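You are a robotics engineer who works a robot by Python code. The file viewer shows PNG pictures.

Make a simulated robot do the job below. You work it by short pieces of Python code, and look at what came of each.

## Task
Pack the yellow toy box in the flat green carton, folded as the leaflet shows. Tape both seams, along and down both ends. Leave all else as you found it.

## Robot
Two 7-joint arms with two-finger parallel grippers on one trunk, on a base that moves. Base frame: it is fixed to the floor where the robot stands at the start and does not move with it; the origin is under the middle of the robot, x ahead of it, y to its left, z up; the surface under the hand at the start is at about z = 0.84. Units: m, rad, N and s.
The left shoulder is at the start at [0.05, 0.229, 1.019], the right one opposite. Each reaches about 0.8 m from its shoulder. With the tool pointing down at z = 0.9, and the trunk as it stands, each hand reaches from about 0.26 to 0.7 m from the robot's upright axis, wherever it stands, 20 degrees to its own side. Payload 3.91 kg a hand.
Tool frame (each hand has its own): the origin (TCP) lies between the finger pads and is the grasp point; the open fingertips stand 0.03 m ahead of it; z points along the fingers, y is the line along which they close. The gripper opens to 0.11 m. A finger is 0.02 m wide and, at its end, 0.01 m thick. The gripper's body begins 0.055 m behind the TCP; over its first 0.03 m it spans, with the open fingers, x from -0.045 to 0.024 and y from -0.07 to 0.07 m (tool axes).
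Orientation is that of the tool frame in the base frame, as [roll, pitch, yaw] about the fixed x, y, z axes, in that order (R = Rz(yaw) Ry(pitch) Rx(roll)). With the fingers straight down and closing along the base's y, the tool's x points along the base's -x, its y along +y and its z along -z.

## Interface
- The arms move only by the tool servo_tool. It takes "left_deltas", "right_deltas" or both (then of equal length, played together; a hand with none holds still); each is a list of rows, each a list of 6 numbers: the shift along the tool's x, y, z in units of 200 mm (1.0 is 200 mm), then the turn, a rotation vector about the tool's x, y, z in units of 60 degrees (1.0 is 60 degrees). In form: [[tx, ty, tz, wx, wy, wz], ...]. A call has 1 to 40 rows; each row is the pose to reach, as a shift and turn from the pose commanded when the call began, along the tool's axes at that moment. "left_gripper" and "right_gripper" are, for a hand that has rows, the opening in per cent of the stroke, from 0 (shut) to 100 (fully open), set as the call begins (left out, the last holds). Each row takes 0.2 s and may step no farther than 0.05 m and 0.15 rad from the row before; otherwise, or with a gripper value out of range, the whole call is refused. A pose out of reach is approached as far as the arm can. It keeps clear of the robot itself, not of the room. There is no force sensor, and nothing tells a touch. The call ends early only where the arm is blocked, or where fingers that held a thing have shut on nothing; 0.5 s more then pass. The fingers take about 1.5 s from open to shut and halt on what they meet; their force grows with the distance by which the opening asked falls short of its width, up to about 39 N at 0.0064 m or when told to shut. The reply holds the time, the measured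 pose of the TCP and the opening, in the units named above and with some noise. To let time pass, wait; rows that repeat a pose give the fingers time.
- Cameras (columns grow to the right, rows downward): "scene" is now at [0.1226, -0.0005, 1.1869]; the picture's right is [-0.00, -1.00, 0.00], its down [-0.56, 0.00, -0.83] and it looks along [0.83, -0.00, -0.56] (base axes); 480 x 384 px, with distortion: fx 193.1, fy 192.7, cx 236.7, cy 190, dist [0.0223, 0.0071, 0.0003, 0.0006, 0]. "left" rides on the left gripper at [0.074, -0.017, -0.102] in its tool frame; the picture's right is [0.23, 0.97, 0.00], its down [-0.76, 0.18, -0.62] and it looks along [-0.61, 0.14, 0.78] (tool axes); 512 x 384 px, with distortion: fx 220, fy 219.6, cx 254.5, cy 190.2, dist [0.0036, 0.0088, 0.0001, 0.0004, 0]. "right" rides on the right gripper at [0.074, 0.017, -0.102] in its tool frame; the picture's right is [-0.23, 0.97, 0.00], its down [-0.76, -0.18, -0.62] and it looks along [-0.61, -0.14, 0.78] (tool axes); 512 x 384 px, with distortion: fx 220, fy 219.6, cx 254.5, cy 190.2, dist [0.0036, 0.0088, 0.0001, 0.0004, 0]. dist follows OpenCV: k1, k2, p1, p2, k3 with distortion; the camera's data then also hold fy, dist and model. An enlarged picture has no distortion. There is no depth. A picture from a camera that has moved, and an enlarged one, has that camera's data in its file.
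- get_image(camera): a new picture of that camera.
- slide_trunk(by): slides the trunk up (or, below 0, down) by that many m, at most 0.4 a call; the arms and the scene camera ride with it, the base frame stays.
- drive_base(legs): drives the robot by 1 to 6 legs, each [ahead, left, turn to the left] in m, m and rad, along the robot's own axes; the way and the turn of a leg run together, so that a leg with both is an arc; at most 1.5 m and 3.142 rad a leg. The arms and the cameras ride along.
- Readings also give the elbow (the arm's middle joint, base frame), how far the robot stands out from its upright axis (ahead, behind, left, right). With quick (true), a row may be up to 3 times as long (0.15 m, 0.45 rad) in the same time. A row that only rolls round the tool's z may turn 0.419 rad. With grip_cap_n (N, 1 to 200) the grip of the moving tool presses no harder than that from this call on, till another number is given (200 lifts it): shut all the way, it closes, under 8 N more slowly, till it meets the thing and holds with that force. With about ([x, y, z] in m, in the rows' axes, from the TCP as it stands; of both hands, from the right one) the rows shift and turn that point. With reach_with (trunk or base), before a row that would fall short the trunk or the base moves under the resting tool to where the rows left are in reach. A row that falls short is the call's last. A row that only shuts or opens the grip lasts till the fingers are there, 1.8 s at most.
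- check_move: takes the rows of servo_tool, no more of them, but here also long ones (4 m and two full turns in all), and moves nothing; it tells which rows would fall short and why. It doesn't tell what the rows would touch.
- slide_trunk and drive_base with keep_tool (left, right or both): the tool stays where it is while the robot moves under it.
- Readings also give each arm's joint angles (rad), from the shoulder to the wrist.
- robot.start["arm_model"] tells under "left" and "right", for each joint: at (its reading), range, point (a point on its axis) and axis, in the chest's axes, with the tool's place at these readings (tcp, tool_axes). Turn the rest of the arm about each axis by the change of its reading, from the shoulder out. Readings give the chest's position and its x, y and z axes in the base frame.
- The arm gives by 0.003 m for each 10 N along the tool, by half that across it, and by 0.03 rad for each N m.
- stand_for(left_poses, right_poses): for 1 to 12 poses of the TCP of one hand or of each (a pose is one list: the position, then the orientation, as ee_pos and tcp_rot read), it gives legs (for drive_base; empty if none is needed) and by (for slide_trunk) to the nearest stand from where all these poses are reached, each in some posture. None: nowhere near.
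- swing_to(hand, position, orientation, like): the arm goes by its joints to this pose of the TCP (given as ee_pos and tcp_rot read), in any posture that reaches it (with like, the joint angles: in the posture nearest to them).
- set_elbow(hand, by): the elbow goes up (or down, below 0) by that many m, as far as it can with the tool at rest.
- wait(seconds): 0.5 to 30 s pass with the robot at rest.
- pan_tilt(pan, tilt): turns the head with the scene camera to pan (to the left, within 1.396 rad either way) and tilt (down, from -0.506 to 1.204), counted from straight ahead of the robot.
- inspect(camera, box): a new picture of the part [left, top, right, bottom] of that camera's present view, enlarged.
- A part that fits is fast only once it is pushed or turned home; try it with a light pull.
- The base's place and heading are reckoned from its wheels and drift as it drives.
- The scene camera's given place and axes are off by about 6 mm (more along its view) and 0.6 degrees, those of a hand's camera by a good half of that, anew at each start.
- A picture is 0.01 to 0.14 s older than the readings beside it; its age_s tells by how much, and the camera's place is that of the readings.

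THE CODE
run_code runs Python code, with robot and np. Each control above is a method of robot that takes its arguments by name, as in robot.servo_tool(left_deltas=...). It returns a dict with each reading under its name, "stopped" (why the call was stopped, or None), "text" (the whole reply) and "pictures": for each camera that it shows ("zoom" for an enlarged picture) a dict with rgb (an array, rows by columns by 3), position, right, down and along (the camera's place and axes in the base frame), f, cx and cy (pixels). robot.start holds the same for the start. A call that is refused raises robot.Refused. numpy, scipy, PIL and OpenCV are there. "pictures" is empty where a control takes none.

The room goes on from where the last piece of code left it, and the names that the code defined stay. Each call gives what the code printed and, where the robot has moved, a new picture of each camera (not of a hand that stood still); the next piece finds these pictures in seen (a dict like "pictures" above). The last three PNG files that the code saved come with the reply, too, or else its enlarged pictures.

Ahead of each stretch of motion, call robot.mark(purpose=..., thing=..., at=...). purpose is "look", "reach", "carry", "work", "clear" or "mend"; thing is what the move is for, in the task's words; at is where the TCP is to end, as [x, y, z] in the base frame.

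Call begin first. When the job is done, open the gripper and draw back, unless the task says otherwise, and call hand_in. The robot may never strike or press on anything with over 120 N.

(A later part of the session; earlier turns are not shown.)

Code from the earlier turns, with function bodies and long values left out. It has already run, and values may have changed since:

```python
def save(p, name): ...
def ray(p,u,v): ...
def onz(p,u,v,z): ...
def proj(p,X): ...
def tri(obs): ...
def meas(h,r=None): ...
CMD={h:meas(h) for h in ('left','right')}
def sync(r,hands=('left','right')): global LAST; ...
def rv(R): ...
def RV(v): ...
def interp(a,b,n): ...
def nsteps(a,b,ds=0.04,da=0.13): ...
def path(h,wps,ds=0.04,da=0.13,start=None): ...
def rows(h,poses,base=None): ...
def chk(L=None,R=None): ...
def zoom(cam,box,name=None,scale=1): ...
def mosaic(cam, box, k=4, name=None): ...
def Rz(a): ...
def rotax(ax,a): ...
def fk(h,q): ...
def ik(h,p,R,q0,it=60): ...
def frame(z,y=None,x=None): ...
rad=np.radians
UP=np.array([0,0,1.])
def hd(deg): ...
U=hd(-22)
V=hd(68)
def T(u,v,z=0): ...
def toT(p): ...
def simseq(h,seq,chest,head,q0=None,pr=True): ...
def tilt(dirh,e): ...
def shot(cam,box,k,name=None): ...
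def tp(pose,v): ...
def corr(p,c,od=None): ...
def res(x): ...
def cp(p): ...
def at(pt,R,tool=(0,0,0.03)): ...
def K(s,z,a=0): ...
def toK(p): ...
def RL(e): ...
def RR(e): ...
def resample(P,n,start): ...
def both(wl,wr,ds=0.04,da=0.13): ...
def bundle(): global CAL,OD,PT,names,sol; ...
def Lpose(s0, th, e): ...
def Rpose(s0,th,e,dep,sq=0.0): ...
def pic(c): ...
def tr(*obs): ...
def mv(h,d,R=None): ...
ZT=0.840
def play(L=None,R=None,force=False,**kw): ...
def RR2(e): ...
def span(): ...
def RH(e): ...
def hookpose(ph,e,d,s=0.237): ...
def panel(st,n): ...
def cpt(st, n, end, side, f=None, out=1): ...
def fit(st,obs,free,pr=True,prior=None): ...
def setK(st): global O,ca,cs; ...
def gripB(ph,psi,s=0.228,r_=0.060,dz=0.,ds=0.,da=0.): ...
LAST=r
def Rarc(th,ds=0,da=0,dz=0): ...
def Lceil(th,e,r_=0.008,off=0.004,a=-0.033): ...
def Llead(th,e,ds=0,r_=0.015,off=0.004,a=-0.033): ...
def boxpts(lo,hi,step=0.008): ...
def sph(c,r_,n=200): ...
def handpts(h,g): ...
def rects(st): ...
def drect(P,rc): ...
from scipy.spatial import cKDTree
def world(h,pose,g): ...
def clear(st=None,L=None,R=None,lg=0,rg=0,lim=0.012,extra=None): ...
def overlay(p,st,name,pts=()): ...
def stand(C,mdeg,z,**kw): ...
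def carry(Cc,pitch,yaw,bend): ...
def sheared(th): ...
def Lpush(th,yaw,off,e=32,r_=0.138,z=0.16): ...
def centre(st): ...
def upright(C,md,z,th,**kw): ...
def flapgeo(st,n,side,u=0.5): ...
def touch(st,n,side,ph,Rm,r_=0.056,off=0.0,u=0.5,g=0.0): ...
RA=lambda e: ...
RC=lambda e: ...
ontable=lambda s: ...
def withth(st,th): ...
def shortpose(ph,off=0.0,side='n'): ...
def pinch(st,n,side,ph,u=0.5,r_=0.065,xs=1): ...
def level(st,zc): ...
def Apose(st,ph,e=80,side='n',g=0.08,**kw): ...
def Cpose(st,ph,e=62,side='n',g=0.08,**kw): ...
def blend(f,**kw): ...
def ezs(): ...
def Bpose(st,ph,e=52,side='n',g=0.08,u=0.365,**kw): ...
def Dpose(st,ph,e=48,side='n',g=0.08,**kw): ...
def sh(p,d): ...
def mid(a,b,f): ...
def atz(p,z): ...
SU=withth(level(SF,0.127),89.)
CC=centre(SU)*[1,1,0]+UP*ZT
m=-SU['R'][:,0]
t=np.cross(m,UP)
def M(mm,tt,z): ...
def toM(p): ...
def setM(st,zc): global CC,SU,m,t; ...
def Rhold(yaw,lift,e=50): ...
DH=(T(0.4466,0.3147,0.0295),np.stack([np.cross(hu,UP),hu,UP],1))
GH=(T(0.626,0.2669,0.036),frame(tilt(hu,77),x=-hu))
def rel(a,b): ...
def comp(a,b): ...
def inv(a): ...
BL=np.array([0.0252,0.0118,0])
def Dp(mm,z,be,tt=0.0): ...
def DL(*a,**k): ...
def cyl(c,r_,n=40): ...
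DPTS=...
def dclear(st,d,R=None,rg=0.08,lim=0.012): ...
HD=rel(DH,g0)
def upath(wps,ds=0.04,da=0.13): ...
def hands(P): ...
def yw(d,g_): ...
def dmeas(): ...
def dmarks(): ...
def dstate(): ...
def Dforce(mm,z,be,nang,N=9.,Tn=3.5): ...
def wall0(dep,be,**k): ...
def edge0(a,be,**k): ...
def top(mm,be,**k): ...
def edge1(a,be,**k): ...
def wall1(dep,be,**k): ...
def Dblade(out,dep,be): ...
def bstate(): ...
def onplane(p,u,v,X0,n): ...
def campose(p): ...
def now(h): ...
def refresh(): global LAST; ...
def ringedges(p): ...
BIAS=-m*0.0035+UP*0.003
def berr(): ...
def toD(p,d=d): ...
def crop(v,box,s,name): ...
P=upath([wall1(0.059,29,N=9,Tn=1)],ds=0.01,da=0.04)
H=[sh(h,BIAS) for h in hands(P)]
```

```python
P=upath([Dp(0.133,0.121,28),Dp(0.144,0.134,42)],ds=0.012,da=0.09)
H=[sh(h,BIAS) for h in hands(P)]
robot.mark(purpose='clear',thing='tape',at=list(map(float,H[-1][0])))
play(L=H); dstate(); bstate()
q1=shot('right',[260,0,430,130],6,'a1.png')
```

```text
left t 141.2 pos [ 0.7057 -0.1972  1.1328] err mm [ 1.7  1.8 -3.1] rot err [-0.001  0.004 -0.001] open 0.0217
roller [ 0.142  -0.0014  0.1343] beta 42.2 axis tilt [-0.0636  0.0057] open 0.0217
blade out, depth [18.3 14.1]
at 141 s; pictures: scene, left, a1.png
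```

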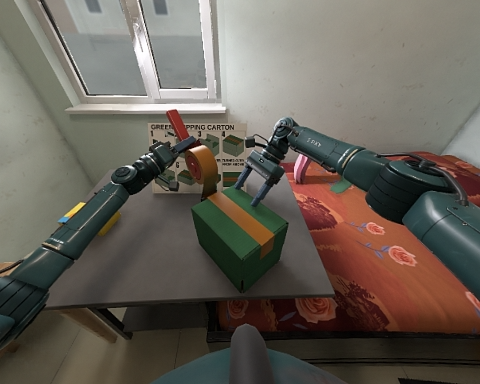

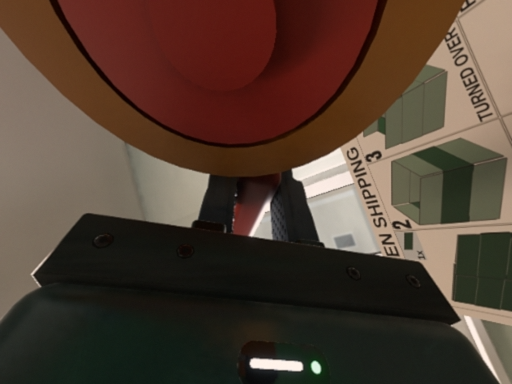

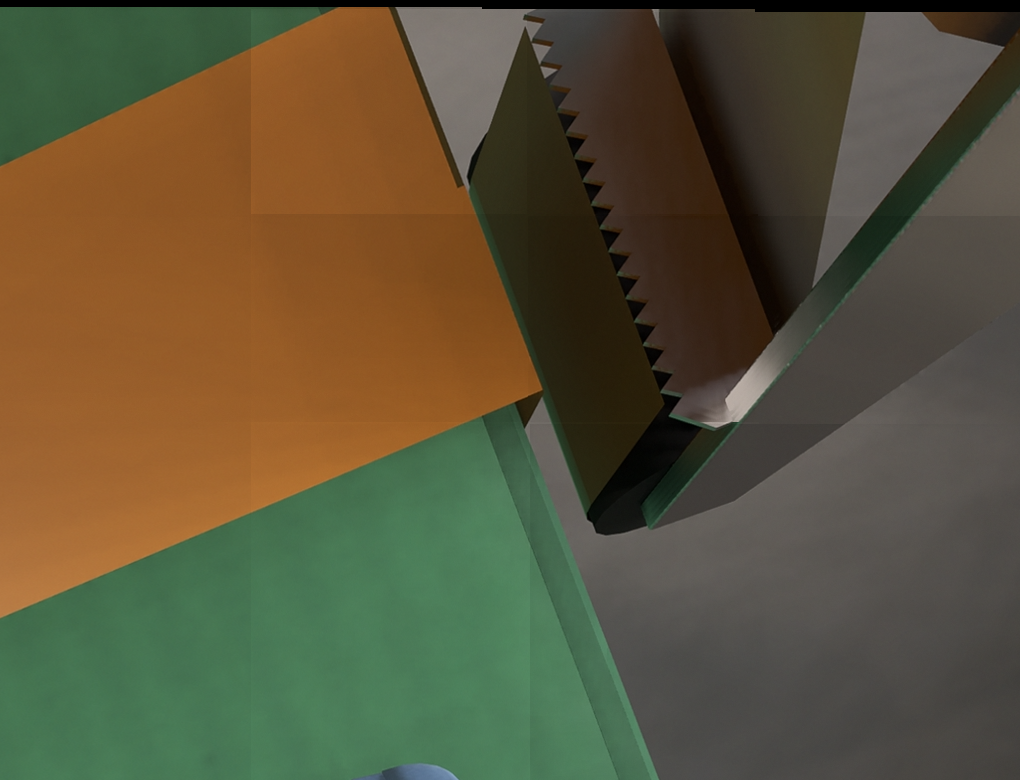

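```python
def Rpiv(e=40,a=45):
    z=-t*np.cos(rad(e))+(m*np.sin(rad(a))-UP*np.cos(rad(a)))*np.sin(rad(e)); return frame(z,x=-t)
WT=0.083
def pivot(gap,z,e=40,a=45,d=0): return at(M(0,WT+gap,z)+d,Rpiv(e,a),(0.01,0,0.03))
def Rdrv(th,e0=14):
    # th 0: camera down; 180: camera up
    y=RV(-t*rad(th))@np.cross(t,-UP); R0=frame(t,y=y); e=e0*np.cos(rad(th))
    return R0@RV(np.array([0,rad(e),0]))
def driver(gap,z,th,e0=14,d=0):
    R=Rdrv(th,e0); s=1 if th>90 else -1; x0=Rdrv(th,0)[:,0]
    return at(M(0,-WT-gap,z)+d+x0*0.01*s,R,(0.01*s,0,0.03))
ch=np.array(LAST['chest position']); hdg=LAST['robot x, y, heading'][2]
a=CMD['left']; up_=(GH[0]+UP*0.05,GH[1])
w1=(T(0.70,0.17,0.265),interp(a,up_,10)[2][1])
Lp=path('left',[w1,up_])
for p_ in Lp: d_=comp(p_,inv(HD)); print(toT(p_[0]).round(3),toT(d_[0]).round(3),dclear(SU,d_,lim=0.03))
q=simseq('left',[('w1',)+w1,('up',)+up_,('GH',)+GH,('up',GH[0]+UP*0.1,GH[1]),('pre',)+driver(0.03,0.115,0)]+[(str(th),)+driver(0,z,th) for th,z in ((0,0.115),(45,0.18),(90,0.18),(135,0.15),(180,0.059))],ch,hdg)
q=simseq('right',[('pre',)+pivot(0.03,0.115),('hi',)+pivot(0,0.18),('lo',)+pivot(0,0.059)],ch,hdg)
print(Rdrv(0).round(2),Rdrv(180).round(2))
```

```text
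[0.72  0.102 0.288] [0.635 0.051 0.13 ] [('lroller', 'A', 23), ('lroller', 'D', 29), ('lblade', 'A', 24), ('lblade', 'An', 26)]
[0.714 0.125 0.28 ] [0.617 0.087 0.126] []
[0.707 0.147 0.273] [0.598 0.122 0.123] []
[0.7   0.17  0.265] [0.58  0.157 0.122] []
[0.692 0.181 0.245] [0.561 0.18  0.112] []
[0.684 0.192 0.225] [0.543 0.202 0.103] []
[0.675 0.202 0.205] [0.525 0.222 0.097] []
[0.667 0.213 0.185] [0.509 0.242 0.091] []
[0.659 0.224 0.166] [0.493 0.259 0.087] []
[0.651 0.235 0.146] [0.479 0.275 0.085] []
[0.642 0.245 0.126] [0.466 0.29  0.083] []
[0.634 0.256 0.106] [0.455 0.303 0.081] []
[0.626 0.267 0.086] [0.445 0.314 0.08 ] []
left w1           q [ 0.77  0.78 -0.56  1.47  1.57 -0.68  0.09] err 0.000/0.000 margin 1.05/1.05 elbow [0.28 0.37 0.25] wrist [0.56 0.29 0.32]
left up           q [ 0.98  0.83 -1.04  1.34  1.1  -1.33  0.38] err 0.000/0.000 margin 0.67/0.67 elbow [0.3  0.38 0.29] wrist [0.58 0.27 0.27]
left GH           q [ 0.91  0.78 -1.05  1.24  1.06 -1.23  0.35] err 0.000/0.000 margin 0.78/0.78 elbow [0.3  0.37 0.27] wrist [0.58 0.27 0.22]
left up           q [ 1.11  0.88 -1.11  1.4   1.18 -1.4   0.41] err 0.000/0.000 margin 0.61/0.61 elbow [0.31 0.39 0.32] wrist [0.58 0.27 0.32]
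left pre          q [ 0.18  1.   -0.85  2.13  0.33 -0.11  0.44] err 0.000/0.000 margin 0.38/0.37 elbow [0.16 0.42 0.23] wrist [0.34 0.19 0.17]
left 0            q [ 0.28  0.91 -0.91  2.08  0.35 -0.16  0.42] err 0.000/0.000 margin 0.43/0.43 elbow [0.18 0.4  0.21] wrist [0.36 0.16 0.17]
left 45           q [ 0.58  1.06 -1.14  2.11  0.9   0.04  0.84] err 0.000/0.000 margin 0.40/0.40 elbow [0.21 0.43 0.27] wrist [0.38 0.18 0.21]
left 90           q [ 0.17  0.88 -0.75  2.12  1.16  0.01  1.14] err 0.000/0.000 margin 0.40/0.40 elbow [0.16 0.4  0.2 ] wrist [0.36 0.17 0.18]
left 135          q [-0.2   0.37 -0.27  2.16  0.99 -0.51  1.68] err 0.000/0.000 margin 0.35/0.35 elbow [0.07 0.28 0.11] wrist [0.34 0.15 0.18]
left 180          q [-0.19  0.3  -0.22  1.92  1.28 -0.66  2.06] err 0.000/0.000 margin 0.60/0.40 elbow [0.07 0.26 0.11] wrist [0.36 0.16 0.11]
right pre          q [ 1.06  0.37 -0.99  0.68 -1.04  1.45 -2.6 ] err 0.000/0.000 margin 0.40/0.40 elbow [ 0.35 -0.39  0.27] wrist [ 0.65 -0.36  0.21]
right hi           q [ 1.06  0.48 -0.97  1.03 -1.05  1.37 -2.34] err 0.000/0.000 margin 0.63/0.55 elbow [ 0.34 -0.43  0.27] wrist [ 0.63 -0.33  0.27]
right lo           q [ 0.94  0.31 -0.92  0.66 -1.13  1.4  -2.66] err 0.000/0.000 margin 0.34/0.34 elbow [ 0.34 -0.38  0.24] wrist [ 0.63 -0.33  0.15]
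[[-0.07  0.96  0.26]
 [ 0.23  0.27 -0.93]
 [-0.97  0.   -0.24]] [[ 0.07 -0.96  0.26]
 [-0.23 -0.27 -0.93]
 [ 0.97 -0.   -0.24]]
at 141 s; pictures: none, as the robot has not moved
```

```python
up_=(GH[0]+UP*0.025,GH[1])
Lp=path('left',[w1,up_])
r0=CMD['right']; pre=pivot(0.03,0.115)
r1=sh(r0,UP*0.025); r2=at(M(0.01,0.125,0.19),mid(r0,pre,0.7)[1])
Rp=path('right',[r1,r2])
for p_ in Rp: print(toM(p_[0]).round(3),clear(SU,None,p_,rg=0.08))
robot.mark(purpose='carry',thing='tape dispenser',at=list(map(float,GH[0])))
play(L=Lp,R=resample(Rp,len(Lp),r0))
q2=shot('scene',[20,130,350,315],3,'a2.png')
overlay(q2,SU,'a2.png',dmarks())
```

```text
[0.034 0.073 0.222] []
[0.027 0.088 0.219] [('rtip', 'Bn', 11)]
[0.02  0.103 0.216] [('rtip', 'B', 6), ('rtip', 'Bn', 6)]
[0.013 0.117 0.213] [('rtip', 'B', 10), ('rtip', 'Bn', 10)]
[0.006 0.132 0.21 ] []
[-0.001  0.146  0.208] []
left t 144.8 pos [0.6831 0.0131 0.8979] err mm [ 2.7  0.1 -3.1] rot err [-0.004  0.003 -0.003] open 0.0216
right t 144.8 pos [ 0.5161 -0.4133  1.0485] err mm [ 0.8 -2.   0.9] rot err [-0.011  0.011 -0.01 ] open 0.0801
at 145 s; pictures: scene, right, left, a2.png
```

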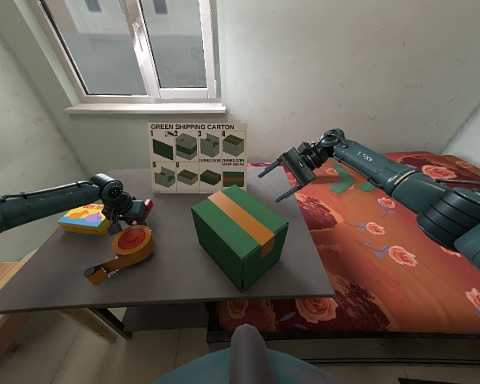

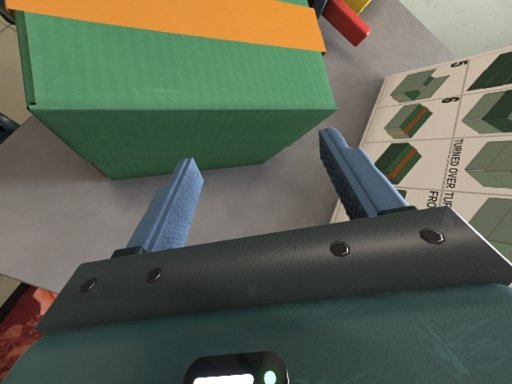

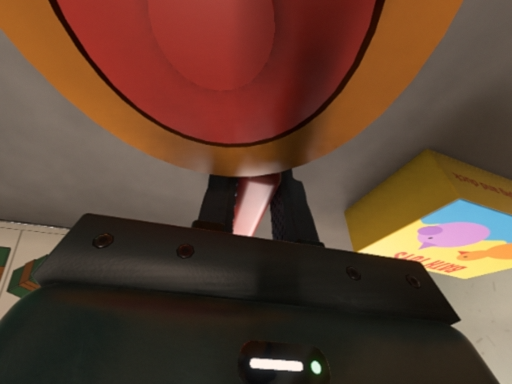

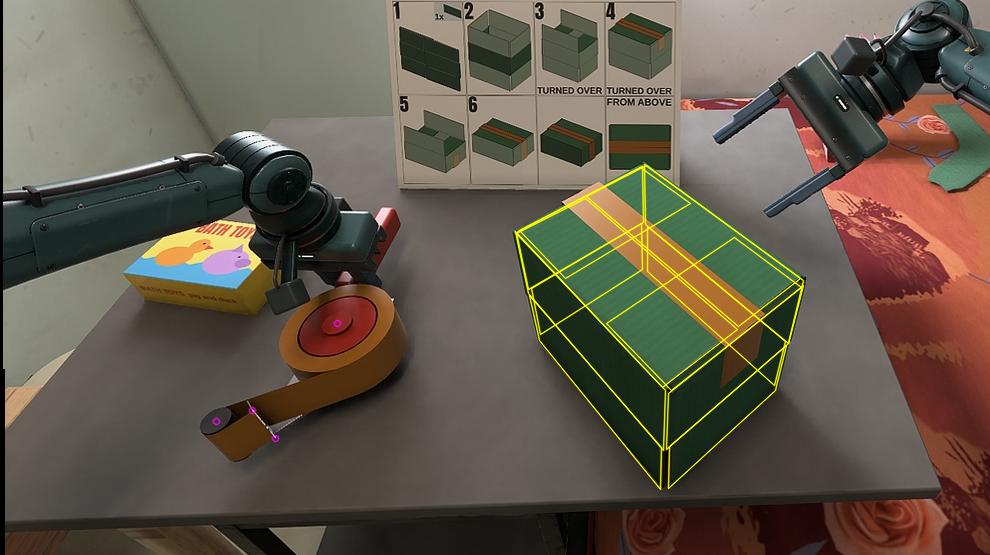

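```python
Lp=path('left',[sh(GH,np.array([-0.002,0,0.0025]))],ds=0.006)
Rp=path('right',[pre])
for p_ in Rp: print(toM(p_[0]).round(3),clear(SU,None,p_,rg=0.08))
play(L=Lp,R=resample(Rp,len(Lp),CMD['right']) if len(Rp)<=len(Lp) else Rp,rg=0)
robot.mark(purpose='clear',thing='tape dispenser',at=list(map(float,GH[0]+UP*0.09)))
play(L=[CMD['left']],lg=42)
a=sh(GH,UP*0.09); b=driver(0.03,0.115,0); w=mid(a,b,0.5); w=(w[0]+UP*0.035,w[1])
Lp=path('left',[a,w,b])
DW={k:DH[0]+v@DH[1].T for k,v in DPTS.items()}; DWt=cKDTree(np.vstack(list(DW.values())))
def ddist(p_,g): return min(DWt.query(P)[0].min() for P in world('left',p_,g).values())
for p_ in Lp: print(toT(p_[0]).round(3),clear(SU,p_,None,lg=0.1,lim=0.02),round(ddist(p_,0.1),3))
```

```text
[-0.004  0.145  0.179] []
[-0.006  0.144  0.151] []
[-0.008  0.142  0.123] []
left t 146.8 pos [0.6809 0.0124 0.8756] err mm [ 2.5 -0.6 -2.9] rot err [-0.004  0.003 -0.003] open 0.0216
right t 146.8 pos [ 0.5081 -0.4121  0.9646] err mm [ 0.5 -2.8  1.4] rot err [-0.005  0.014 -0.016] open 0.0001
left t 147.6 pos [0.6798 0.0136 0.8768] err mm [ 1.4  0.6 -1.7] rot err [-0.004  0.003 -0.003] open 0.0458
[0.625 0.266 0.068] [] 0.019
[0.625 0.267 0.097] [] 0.025
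[0.626 0.267 0.126] [] 0.045
[0.612 0.248 0.132] [] 0.05
[0.597 0.229 0.137] [] 0.048
[0.583 0.211 0.143] [] 0.05
[0.569 0.192 0.148] [] 0.055
[0.555 0.173 0.154] [] 0.061
[0.54  0.155 0.159] [] 0.068
[0.526 0.136 0.153] [] 0.067
[0.512 0.117 0.147] [] 0.073
[0.497 0.099 0.141] [] 0.082
[0.483 0.08  0.135] [] 0.086
[0.469 0.061 0.129] [] 0.092
[0.455 0.042 0.123] [] 0.101
at 148 s; pictures: scene, right, left
```

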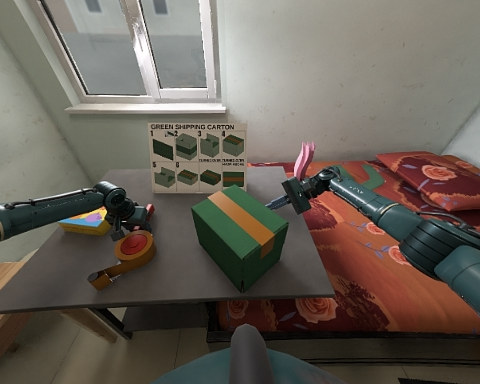

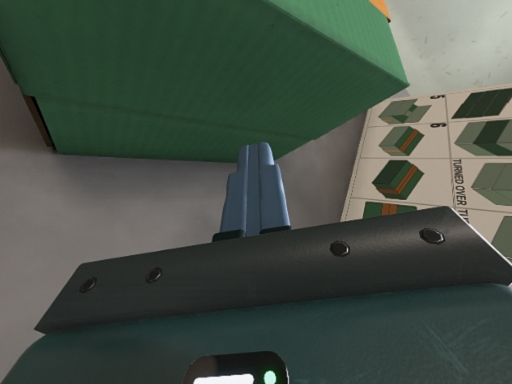

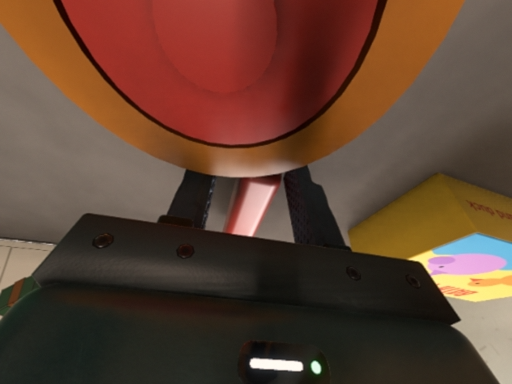

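```python
robot.mark(purpose='reach',thing='green carton',at=list(map(float,driver(0,0.115,0)[0])))
Lp=path('left',[a,w,driver(0.012,0.115,0)])
Rp=[CMD['right']]*(len(Lp)-3)+interp(CMD['right'],pivot(0.010,0.115),3)
play(L=Lp,R=Rp,lg=100)
q2=shot('scene',[20,130,350,315],3,'a2.png')
overlay(q2,SU,'a2.png',[tp(DH,x) for x in ([0,0,.0265],BL+[0,0,.025],BL-[0,0,.025],[0.06,0.105,0.028])])
overlay(pic('right'),SU,'a1.png'); overlay(pic('left'),SU,'a3.png')
print(LAST['left_joint angles'],LAST['right_joint angles'])
```

```text
left t 151.2 pos [ 0.4431 -0.1489  0.9598] err mm [ 0.9 -0.6 -2.8] rot err [-0.001 -0.     0.002] open 0.11
right t 151.2 pos [ 0.5023 -0.3917  0.9651] err mm [ 0.2 -1.7  1.9] rot err [-0.006  0.013 -0.016] open 0.0001
[0.365, 0.995, -1.051, 2.089, -0.3, -0.133, 1.119] [1.058, 0.438, -1.122, 0.833, -0.939, 1.339, -2.534]
at 151 s; pictures: scene, right, left, a2.png, a1.png, a3.png
```

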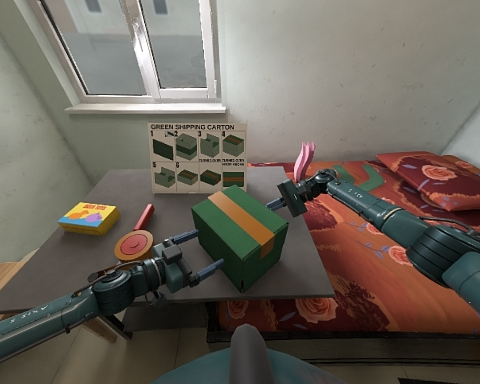

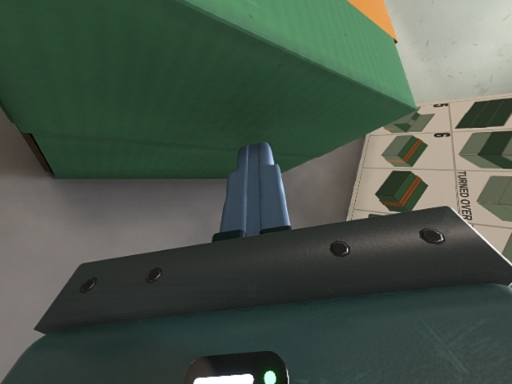

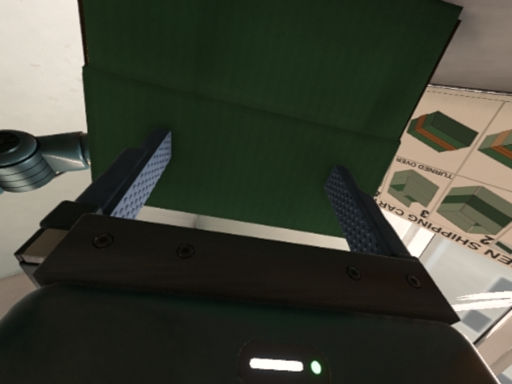

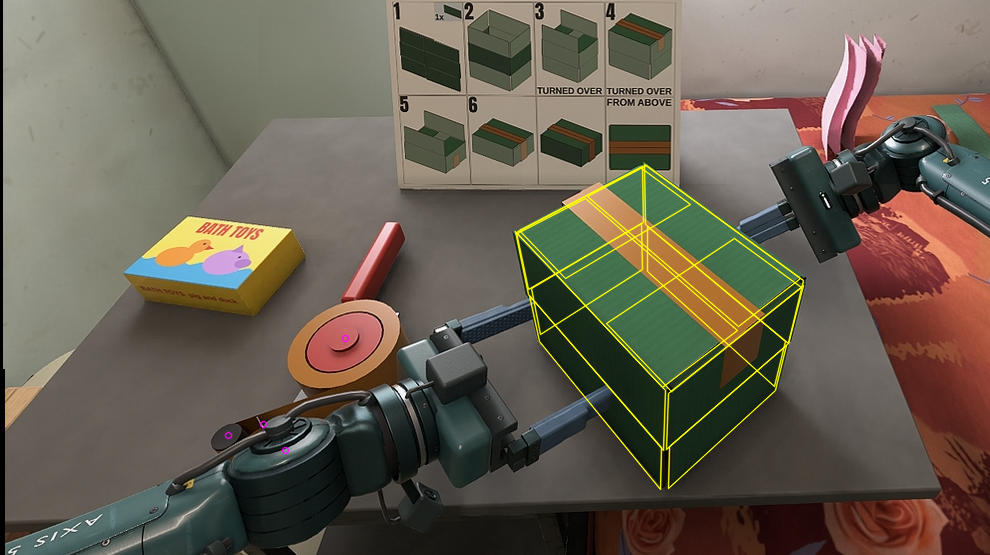

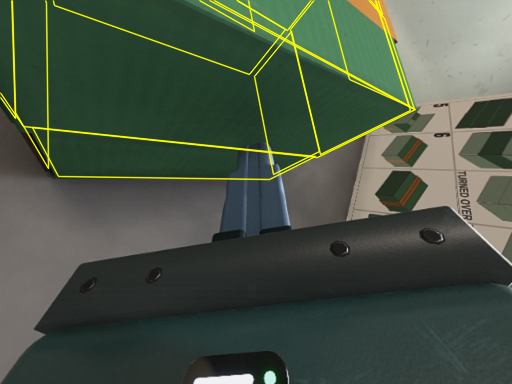

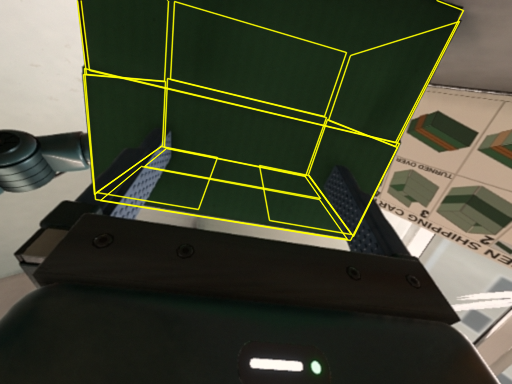

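```python
def merr():
    for h in ('left','right'):
        p_=meas(h); B_=np.stack([m,t,UP]); print(h,'M err mm',np.round(B_@(p_[0]-CMD[h][0])*1000,1),'rot',np.round(B_@rv(p_[1]@CMD[h][1].T),3))
merr()
GLg,GRg=-0.005,-0.008
play(L=interp(CMD['left'],driver(GLg,0.115,0),4),R=interp(CMD['right'],pivot(GRg,0.115),4)); merr()
def flipst(th,z,d=0):
    ax=M(0,0,0.115); R=RV(-t*rad(th)); s=dict(SU); s['R']=R@SU['R']; s['p']=M(0,0,z)+d+R@(SU['p']-ax); return s
def low(s): return min(min(x[2] for x in (o,a,b,a+b-o)) for o,a,b in rects(s).values())-ZT
for th in range(0,181,15): print(th,round(-low(flipst(th,0)),3))
overlay(pic('right'),SU,'a1.png'); overlay(pic('left'),SU,'a3.png')
```

```text
left M err mm [ 0.7  0.8 -2.8] rot [-0.001 -0.     0.002]
right M err mm [-0.3  1.7  1.9] rot [-0.002 -0.014 -0.016]
left t 152.5 pos [ 0.4471 -0.1593  0.9604] err mm [ 0.3  5.3 -2.2] rot err [ 0.002 -0.001  0.007] open 0.11
right t 152.5 pos [ 0.4992 -0.3822  0.9651] err mm [ 2.  -9.5  1.9] rot err [-0.01   0.012 -0.025] open 0.0001
left M err mm [ 1.7 -5.1 -2.2] rot [0.001 0.002 0.007]
right M err mm [-0.7  9.7  1.9] rot [-0.006 -0.015 -0.025]
0 0.115
15 0.139
30 0.153
45 0.158
60 0.153
75 0.137
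90 0.112
105 0.122
120 0.124
135 0.118
150 0.105
165 0.084
180 0.057
at 152 s; pictures: scene, right, left, a1.png, a3.png
```

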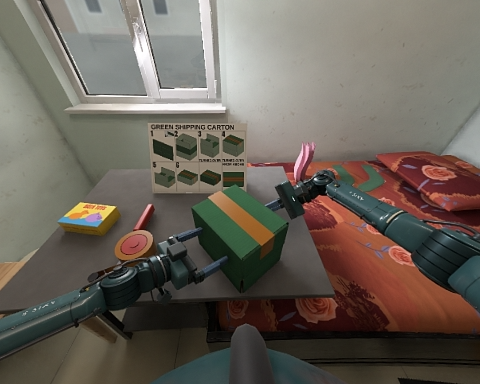

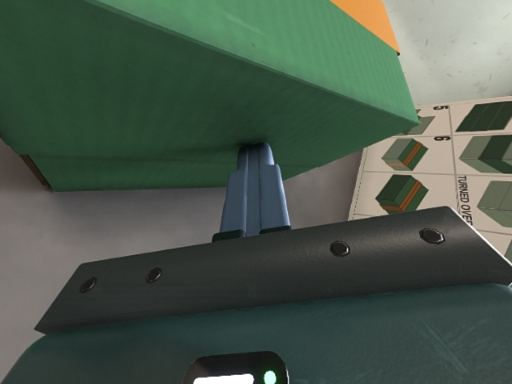

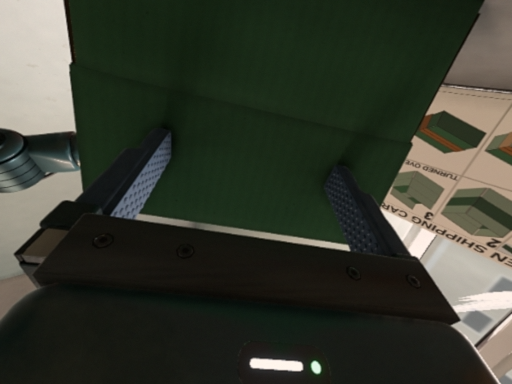

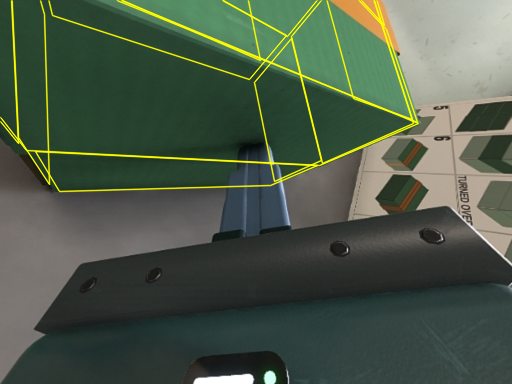

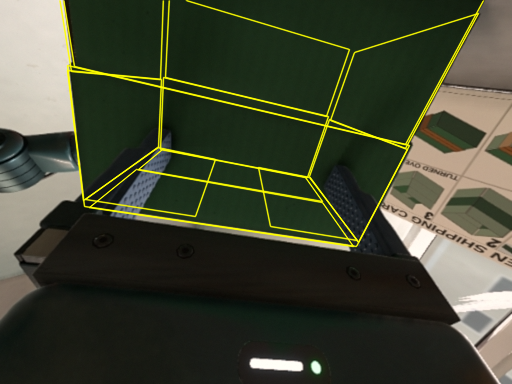

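```python
DSH=U*0.035+V*0.045
dl=-m*0.0015+UP*0.003
def zflip(th): return np.interp(th,[0,15,30,45,60,90,120,135,150,165,180],[0.13,0.158,0.175,0.18,0.178,0.165,0.15,0.142,0.128,0.106,0.075])
def flip(th,z=None):
    z=zflip(th) if z is None else z; d=DSH*th/180
    return driver(GLg,z,th,d=d),pivot(GRg,z,e=40+5*max(0,th-120)/60,d=d+RV(-t*rad(th))@dl-dl)
seq=[flip(0,0.122),flip(0)]+[flip(th) for th in np.arange(6,181,6)]+[flip(180,0.057)]
print(chk([s[0] for s in seq],[s[1] for s in seq]))
for th in range(0,181,15):
    l_,r_=flip(th); print(th,[c for c in clear(flipst(th,zflip(th),DSH*th/180),l_,r_,lg=0.11,rg=0,lim=0.03) if 'tip' not in c[0] and 'shank' not in c[0]],round(ddist(l_,0.11),3))
s1=seq[:17]
robot.mark(purpose='work',thing='green carton',at=list(map(float,seq[-1][0][0])))
play(L=[s[0] for s in s1],R=[s[1] for s in s1]); merr()
SF=flipst(90,zflip(90),DSH/2)
q2=shot('scene',[120,100,350,315],4,'a2.png'); overlay(q2,SF,'a2.png')
print(LAST['left_joint angles'],LAST['right_joint angles'])
```

```text
every row is in reach
0 [] 0.117
15 [] 0.121
30 [] 0.12
45 [] 0.117
60 [] 0.106
75 [] 0.091
90 [] 0.092
105 [('rcam', 'Bf', 29)] 0.106
120 [] 0.114
135 [] 0.117
150 [] 0.1
165 [('rcam', 'Bf', 24)] 0.065
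180 [('rcam', 'Af', 24), ('rcam', 'Bf', 15)] 0.028
left t 156.3 pos [ 0.4716 -0.1477  1.0029] err mm [-0.3  4.1 -2.1] rot err [0.    0.007 0.001] open 0.11
right t 156.3 pos [ 0.5294 -0.3669  1.0146] err mm [ 3.2 -9.7  2.9] rot err [-0.012  0.011 -0.023] open 0.0001
left M err mm [ 0.8 -4.  -2.1] rot [ 0.002 -0.007  0.001]
right M err mm [ 0.4 10.2  2.9] rot [-0.008 -0.014 -0.023]
[0.248, 0.937, -0.841, 2.011, 0.559, 0.136, 1.806] [1.15, 0.401, -1.154, 0.874, -0.934, 1.299, -2.416]
at 156 s; pictures: scene, right, left, a2.png
```

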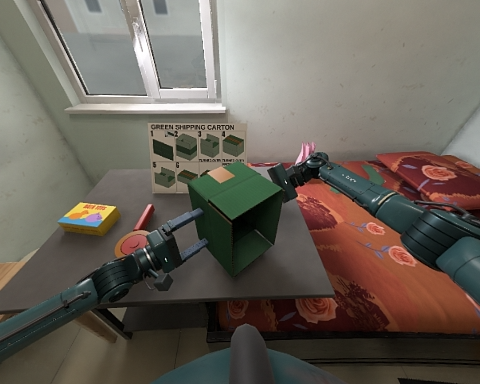

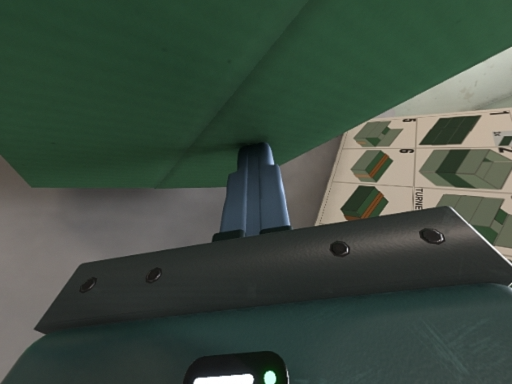

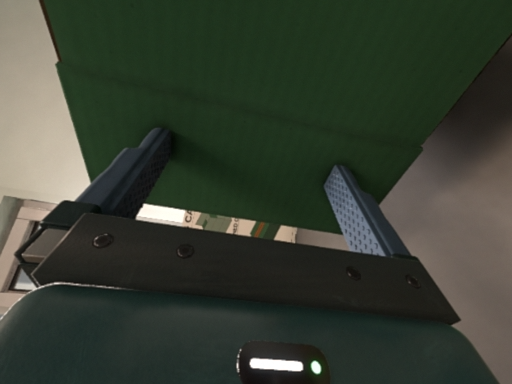

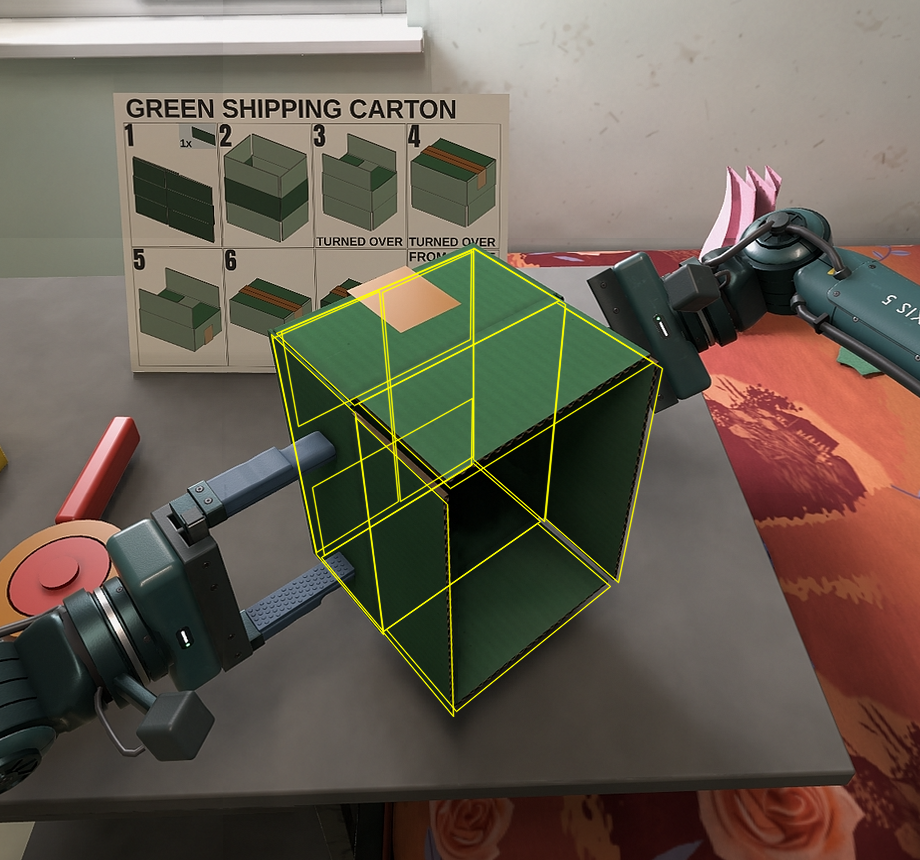

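```python
s2=seq[17:-1]
play(L=[s[0] for s in s2],R=[s[1] for s in s2]); merr()
SF=flipst(180,zflip(180),DSH)
q2=shot('scene',[120,100,350,315],4,'a1.png'); overlay(q2,SF,'a2.png'); overlay(pic('left'),SF,'a3.png')
print(LAST['left_joint angles'],LAST['right_joint angles'],LAST['chest position'])
```

```text
left t 159.9 pos [ 0.4959 -0.1314  0.921 ] err mm [-0.2  4.6 -1.6] rot err [0.001 0.005 0.001] open 0.11
right t 159.9 pos [ 0.5498 -0.3511  0.9192] err mm [ 2.4 -8.4  0.2] rot err [-0.011  0.007 -0.022] open 0.0001
left M err mm [ 1.  -4.5 -1.6] rot [ 0.002 -0.004  0.001]
right M err mm [0.  8.7 0.2] rot [-0.009 -0.01  -0.022]
[0.093, 0.777, -0.597, 1.84, 1.775, -0.291, 2.009] [1.07, 0.227, -1.169, 0.585, -0.979, 1.211, -2.62] [0.0246, -0.0722, 1.2446]
at 160 s; pictures: scene, right, left, a1.png, a2.png, a3.png
```

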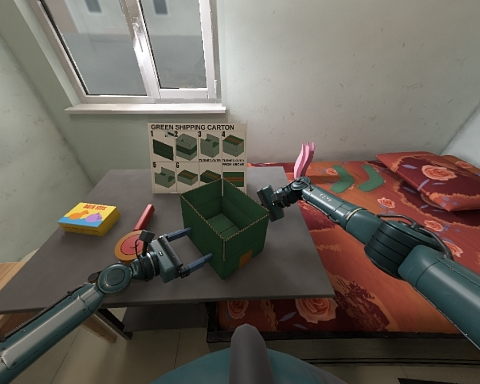

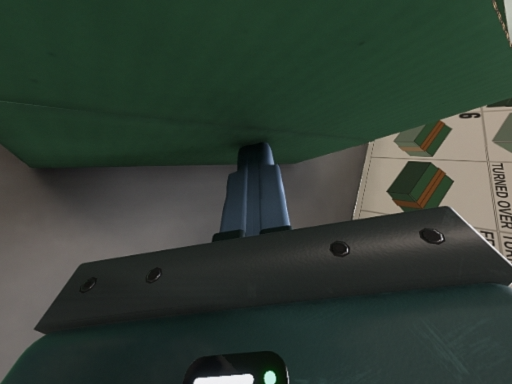

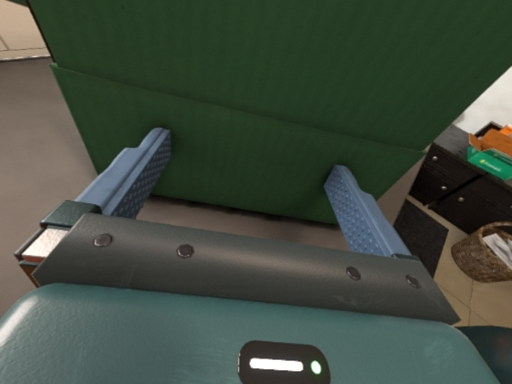

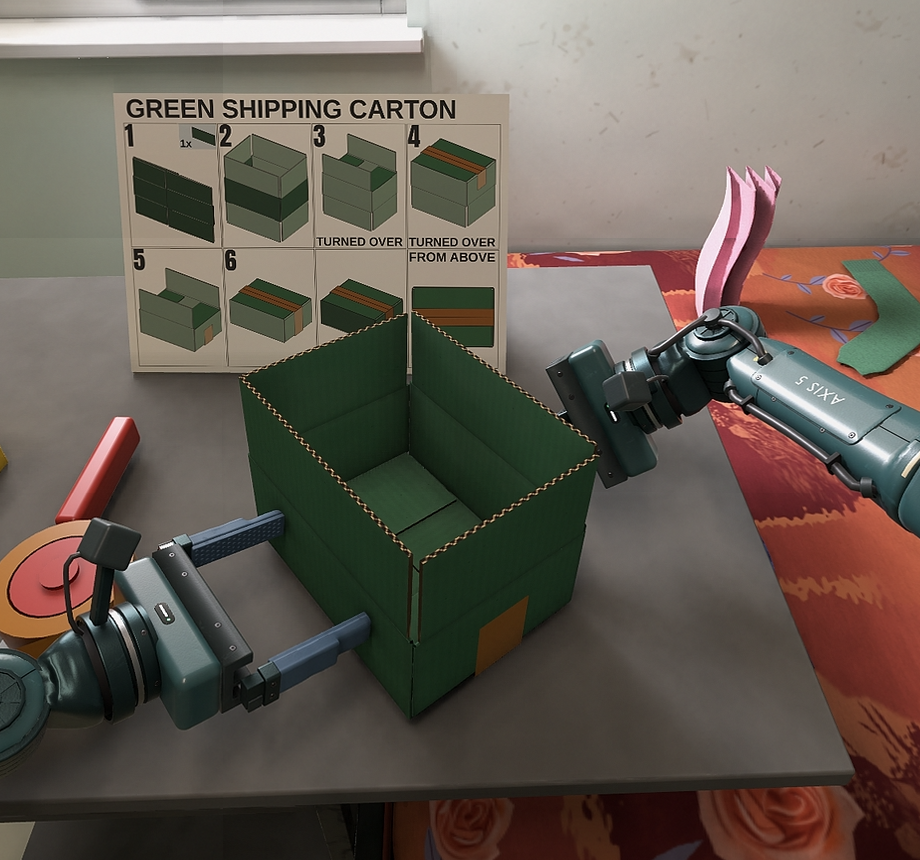

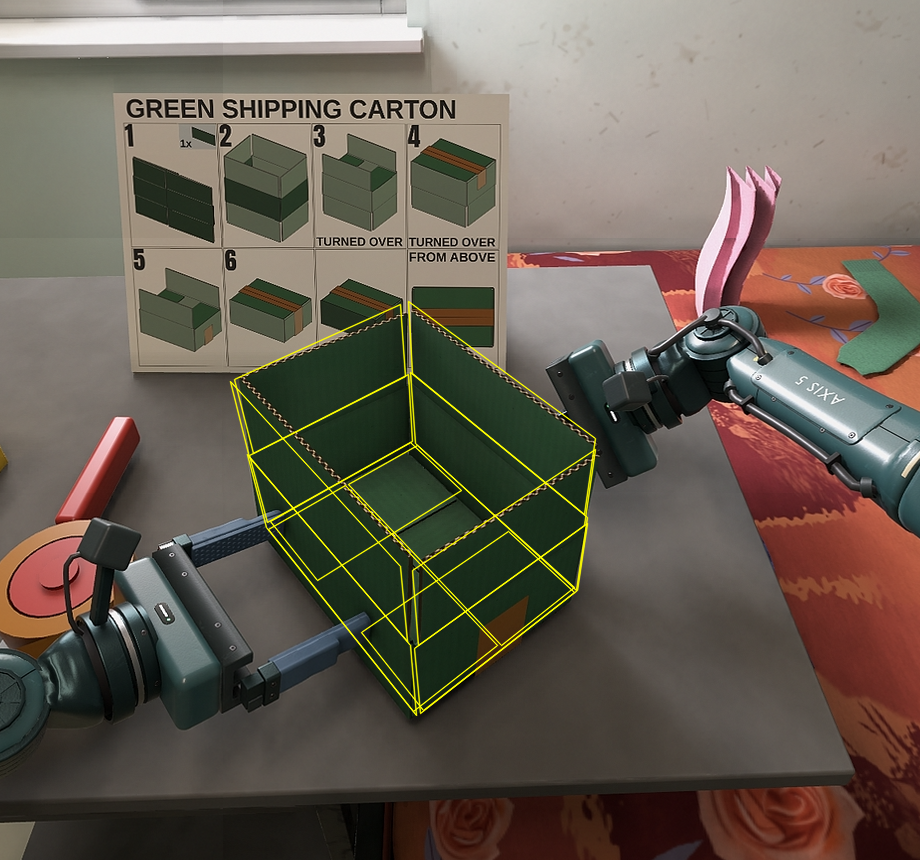

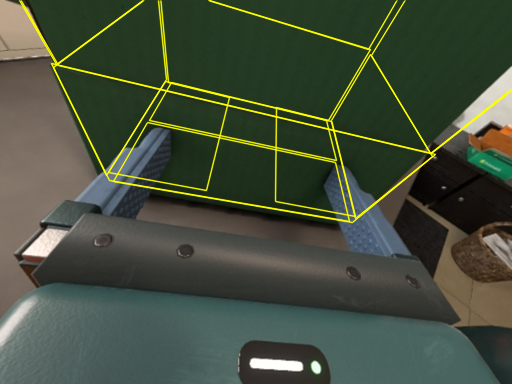

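```python
l0=sh(CMD['left'],-UP*0.0165); r0=sh(CMD['right'],-UP*0.0115)
play(L=interp(CMD['left'],l0,3),R=interp(CMD['right'],r0,3)); merr()
tl=hd(-22+79); RT=frame(tilt(tl,75),x=tl)
l1=sh(l0,-t*0.008); r1=sh(r0,t*0.011+UP*0.001)
l2=sh(l0,-t*0.025+UP*0.02); r2=sh(r0,t*0.025+UP*0.02-m*0.015)
lw=(T(0.575,0.34,0.27),RT); rw=at(M(-0.06,0.16,0.25),Rpiv(52,30))
l3=(T(0.49,0.12,0.19),mid(l2,lw,0.3)[1])
Lp=interp(l0,l1,2)+[l2]+path('left',[l3,lw],start=l2); Rp=interp(r0,r1,2)+[r2]+path('right',[rw],start=r2,ds=0.025)
SF=flipst(180,0.057,DSH)
for i,p_ in enumerate(Lp): print(toT(p_[0]).round(3),clear(SF,p_,Rp[min(i,len(Rp)-1)],lg=0.11,lim=0.02),round(ddist(p_,0.11),3))
print(chk(Lp,Rp+[Rp[-1]]*(len(Lp)-len(Rp))))
q=simseq('left',[('l3',)+l3,('lw',)+lw],ch,hdg)
ch2=ch+U*0.035+V*0.05-UP*0.077
S2=upright(CC+DSH,38,0.048,90.5,Af=90,Bf=90,Cf=90,Df=90)
def Apose2(st,ph,e=80,g=0.08,**kw):
    nr=flapgeo(st,'A','n')[1]; return touch(st,'A','n',ph,frame(tilt(-nr,e),x=nr),g=g,**kw)
RI=frame(tilt(m,75),x=m)
q=simseq('left',[('lw',lw[0]+ch2-ch,RT),('above',T(0.689,0.463,0.1),RT),('toy',T(0.689,0.463,0.035),RT),('up',T(0.66,0.40,0.24),RT),('over',CC+DSH+UP*0.24,RI),('in',CC+DSH+UP*0.042,RI),('over',CC+DSH+UP*0.22,RI),('A0',)+Apose2(S2,0,e=88),('A90',)+Apose2(S2,90),('D0',)+Dpose(S2,0),('D90',)+Dpose(S2,90),('GH',)+GH],ch2,hdg,q)
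q=simseq('right',[('rw',rw[0]+ch2-ch,rw[1]),('C0',)+Cpose(S2,0),('C90',)+Cpose(S2,90),('B0',)+Bpose(S2,0,e=68),('B90',)+Bpose(S2,90)],ch2,hdg)
```

```text
left t 160.8 pos [ 0.4957 -0.134   0.9063] err mm [-0.4  2.   0.2] rot err [-0.003 -0.002  0.   ] open 0.11
right t 160.8 pos [ 0.5498 -0.3527  0.9091] err mm [  2.4 -10.    1.6] rot err [-0.011  0.008 -0.024] open 0.0001
left M err mm [ 0.1 -2.1  0.2] rot [-0.004  0.001  0.   ]
right M err mm [-0.4 10.3  1.6] rot [-0.009 -0.01  -0.024]
[0.509 0.063 0.066] [('ltip', 'D', -1), ('rtip', 'B', -1), ('rshank', 'B', 13), ('rshank', 'Bf', 17)] 0.025
[0.506 0.066 0.066] [('ltip', 'D', 3), ('rtip', 'B', 3), ('rshank', 'B', 18)] 0.025
[0.496 0.079 0.086] [('ltip', 'D', 20), ('rtip', 'B', 17), ('rtip', 'Bf', 19)] 0.027
[0.495 0.086 0.103] [('ltip', 'Df', 19)] 0.038
[0.494 0.093 0.121] [('ltip', 'Df', 19)] 0.05
[0.493 0.1   0.138] [('ltip', 'Df', 20)] 0.066
[0.492 0.106 0.155] [] 0.079
[0.491 0.113 0.173] [] 0.087
[0.49 0.12 0.19] [] 0.097
[0.497 0.137 0.196] [] 0.097
[0.503 0.154 0.202] [] 0.1
[0.51  0.171 0.208] [] 0.106
[0.516 0.188 0.215] [] 0.112
[0.523 0.205 0.221] [] 0.117
[0.529 0.222 0.227] [] 0.122
[0.536 0.238 0.233] [] 0.128
[0.542 0.255 0.239] [] 0.136
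[0.549 0.272 0.245] [] 0.145
[0.555 0.289 0.252] [] 0.156
[0.562 0.306 0.258] [] 0.166
[0.568 0.323 0.264] [] 0.177
[0.575 0.34  0.27 ] [] 0.189
left hand would fall short: row 9, 10, 11, 12, 13, 14, 15, 16, 17, 18, 19, 20, 21, 22 (row 9: the arm would meet the robot's body; short by 0.003 m and 0.017 rad; another posture of the arm reaches the last pose; with reach_with the robot looks for a place from which the rows are in reach)
left l3           q [-0.03 -0.28  0.24  2.39  0.4  -1.43  2.83] err 0.000/0.000 margin 0.12/0.12 elbow [0.11 0.09 0.1 ] wrist [0.34 0.19 0.28]
left lw           q [ 1.46 -0.4   1.24  1.48 -1.53 -1.6   3.  ] err 0.147/0.147 margin 0.00/0.00 elbow [0.4  0.06 0.38] wrist [0.57 0.29 0.45]
left lw           q [ 1.47 -0.4   1.25  1.48 -1.54 -1.59  3.  ] err 0.146/0.146 margin 0.00/0.00 elbow [0.43 0.11 0.3 ] wrist [0.6  0.34 0.38]
left above        q [ 1.44 -0.03  1.44  0.84 -1.54 -1.36  3.  ] err 0.229/0.229 margin 0.00/0.00 elbow [0.45 0.22 0.29] wrist [0.68 0.41 0.28]
left toy          q [ 1.34 -0.    1.49  0.76 -1.52 -1.25  3.  ] err 0.246/0.246 margin 0.00/0.00 elbow [0.45 0.23 0.26] wrist [0.68 0.41 0.22]
left up           q [ 1.58 -0.25  1.24  1.15 -1.57 -1.65  3.  ] err 0.195/0.221 margin 0.00/0.00 elbow [0.45 0.15 0.33] wrist [0.65 0.35 0.42]
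left over         q [ 1.05 -0.4   0.15  1.48 -1.33 -2.01  3.  ] err 0.326/0.326 margin 0.00/0.00 elbow [0.4  0.09 0.2 ] wrist [0.59 0.11 0.43]
left in           q [ 0.57 -0.4   0.13  1.5  -1.01 -1.93  3.  ] err 0.308/0.312 margin 0.00/0.00 elbow [0.31 0.1  0.09] wrist [0.59 0.11 0.21]
left over         q [ 0.99 -0.4   0.13  1.49 -1.29 -2.01  3.  ] err 0.320/0.320 margin 0.00/0.00 elbow [0.39 0.09 0.18] wrist [0.6  0.11 0.4 ]
left A0           q [ 1.36 -0.4   1.02  1.23 -1.29 -1.94  3.  ] err 0.233/0.293 margin 0.00/0.00 elbow [0.43 0.11 0.27] wrist [0.66 0.27 0.37]
left A90          q [ 1.11 -0.4   0.77  1.39 -1.22 -2.01  3.  ] err 0.291/0.291 margin 0.00/0.00 elbow [0.41 0.1  0.21] wrist [0.63 0.25 0.33]
left D0           q [ 1.22 -0.4   0.79  2.27 -1.81 -2.01  3.  ] err 0.491/0.491 margin 0.00/0.00 elbow [0.42 0.1  0.24] wrist [0.39 0.33 0.43]
left D90          q [ 1.12 -0.4   0.8   2.21 -1.65 -2.01  3.  ] err 0.554/0.554 margin 0.00/0.00 elbow [0.41 0.1  0.21] wrist [0.42 0.33 0.4 ]
left GH           q [ 1.84 -0.4   2.32  1.59 -1.61 -0.86  3.  ] err 0.624/0.624 margin 0.00/0.00 elbow [0.42 0.1  0.39] wrist [0.58 0.3  0.22]
right rw           q [ 1.36  0.73 -1.2   1.2  -1.02  1.46 -2.01] err 0.000/0.000 margin 0.54/0.54 elbow [ 0.36 -0.44  0.28] wrist [ 0.64 -0.35  0.32]
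right C0           q [ 1.51  0.83 -1.44  2.31 -1.89  1.32  0.81] err 0.000/0.000 margin 0.20/0.20 elbow [ 0.34 -0.46  0.31] wrist [ 0.4  -0.17  0.34]
right C90          q [ 1.45  0.64 -1.55  2.07 -2.02  1.21  0.78] err 0.000/0.000 margin 0.44/0.32 elbow [ 0.38 -0.42  0.29] wrist [ 0.45 -0.12  0.29]
right B0           q [ 1.63  0.14 -1.61  0.67 -1.13  1.66 -1.71] err 0.000/0.000 margin 0.35/0.35 elbow [ 0.44 -0.27  0.34] wrist [ 0.71 -0.15  0.35]
right B90          q [ 1.47  0.15 -1.53  0.73 -0.99  1.59 -1.7 ] err 0.000/0.000 margin 0.41/0.38 elbow [ 0.43 -0.28  0.29] wrist [ 0.7  -0.14  0.28]
at 161 s; pictures: scene, right, left
```

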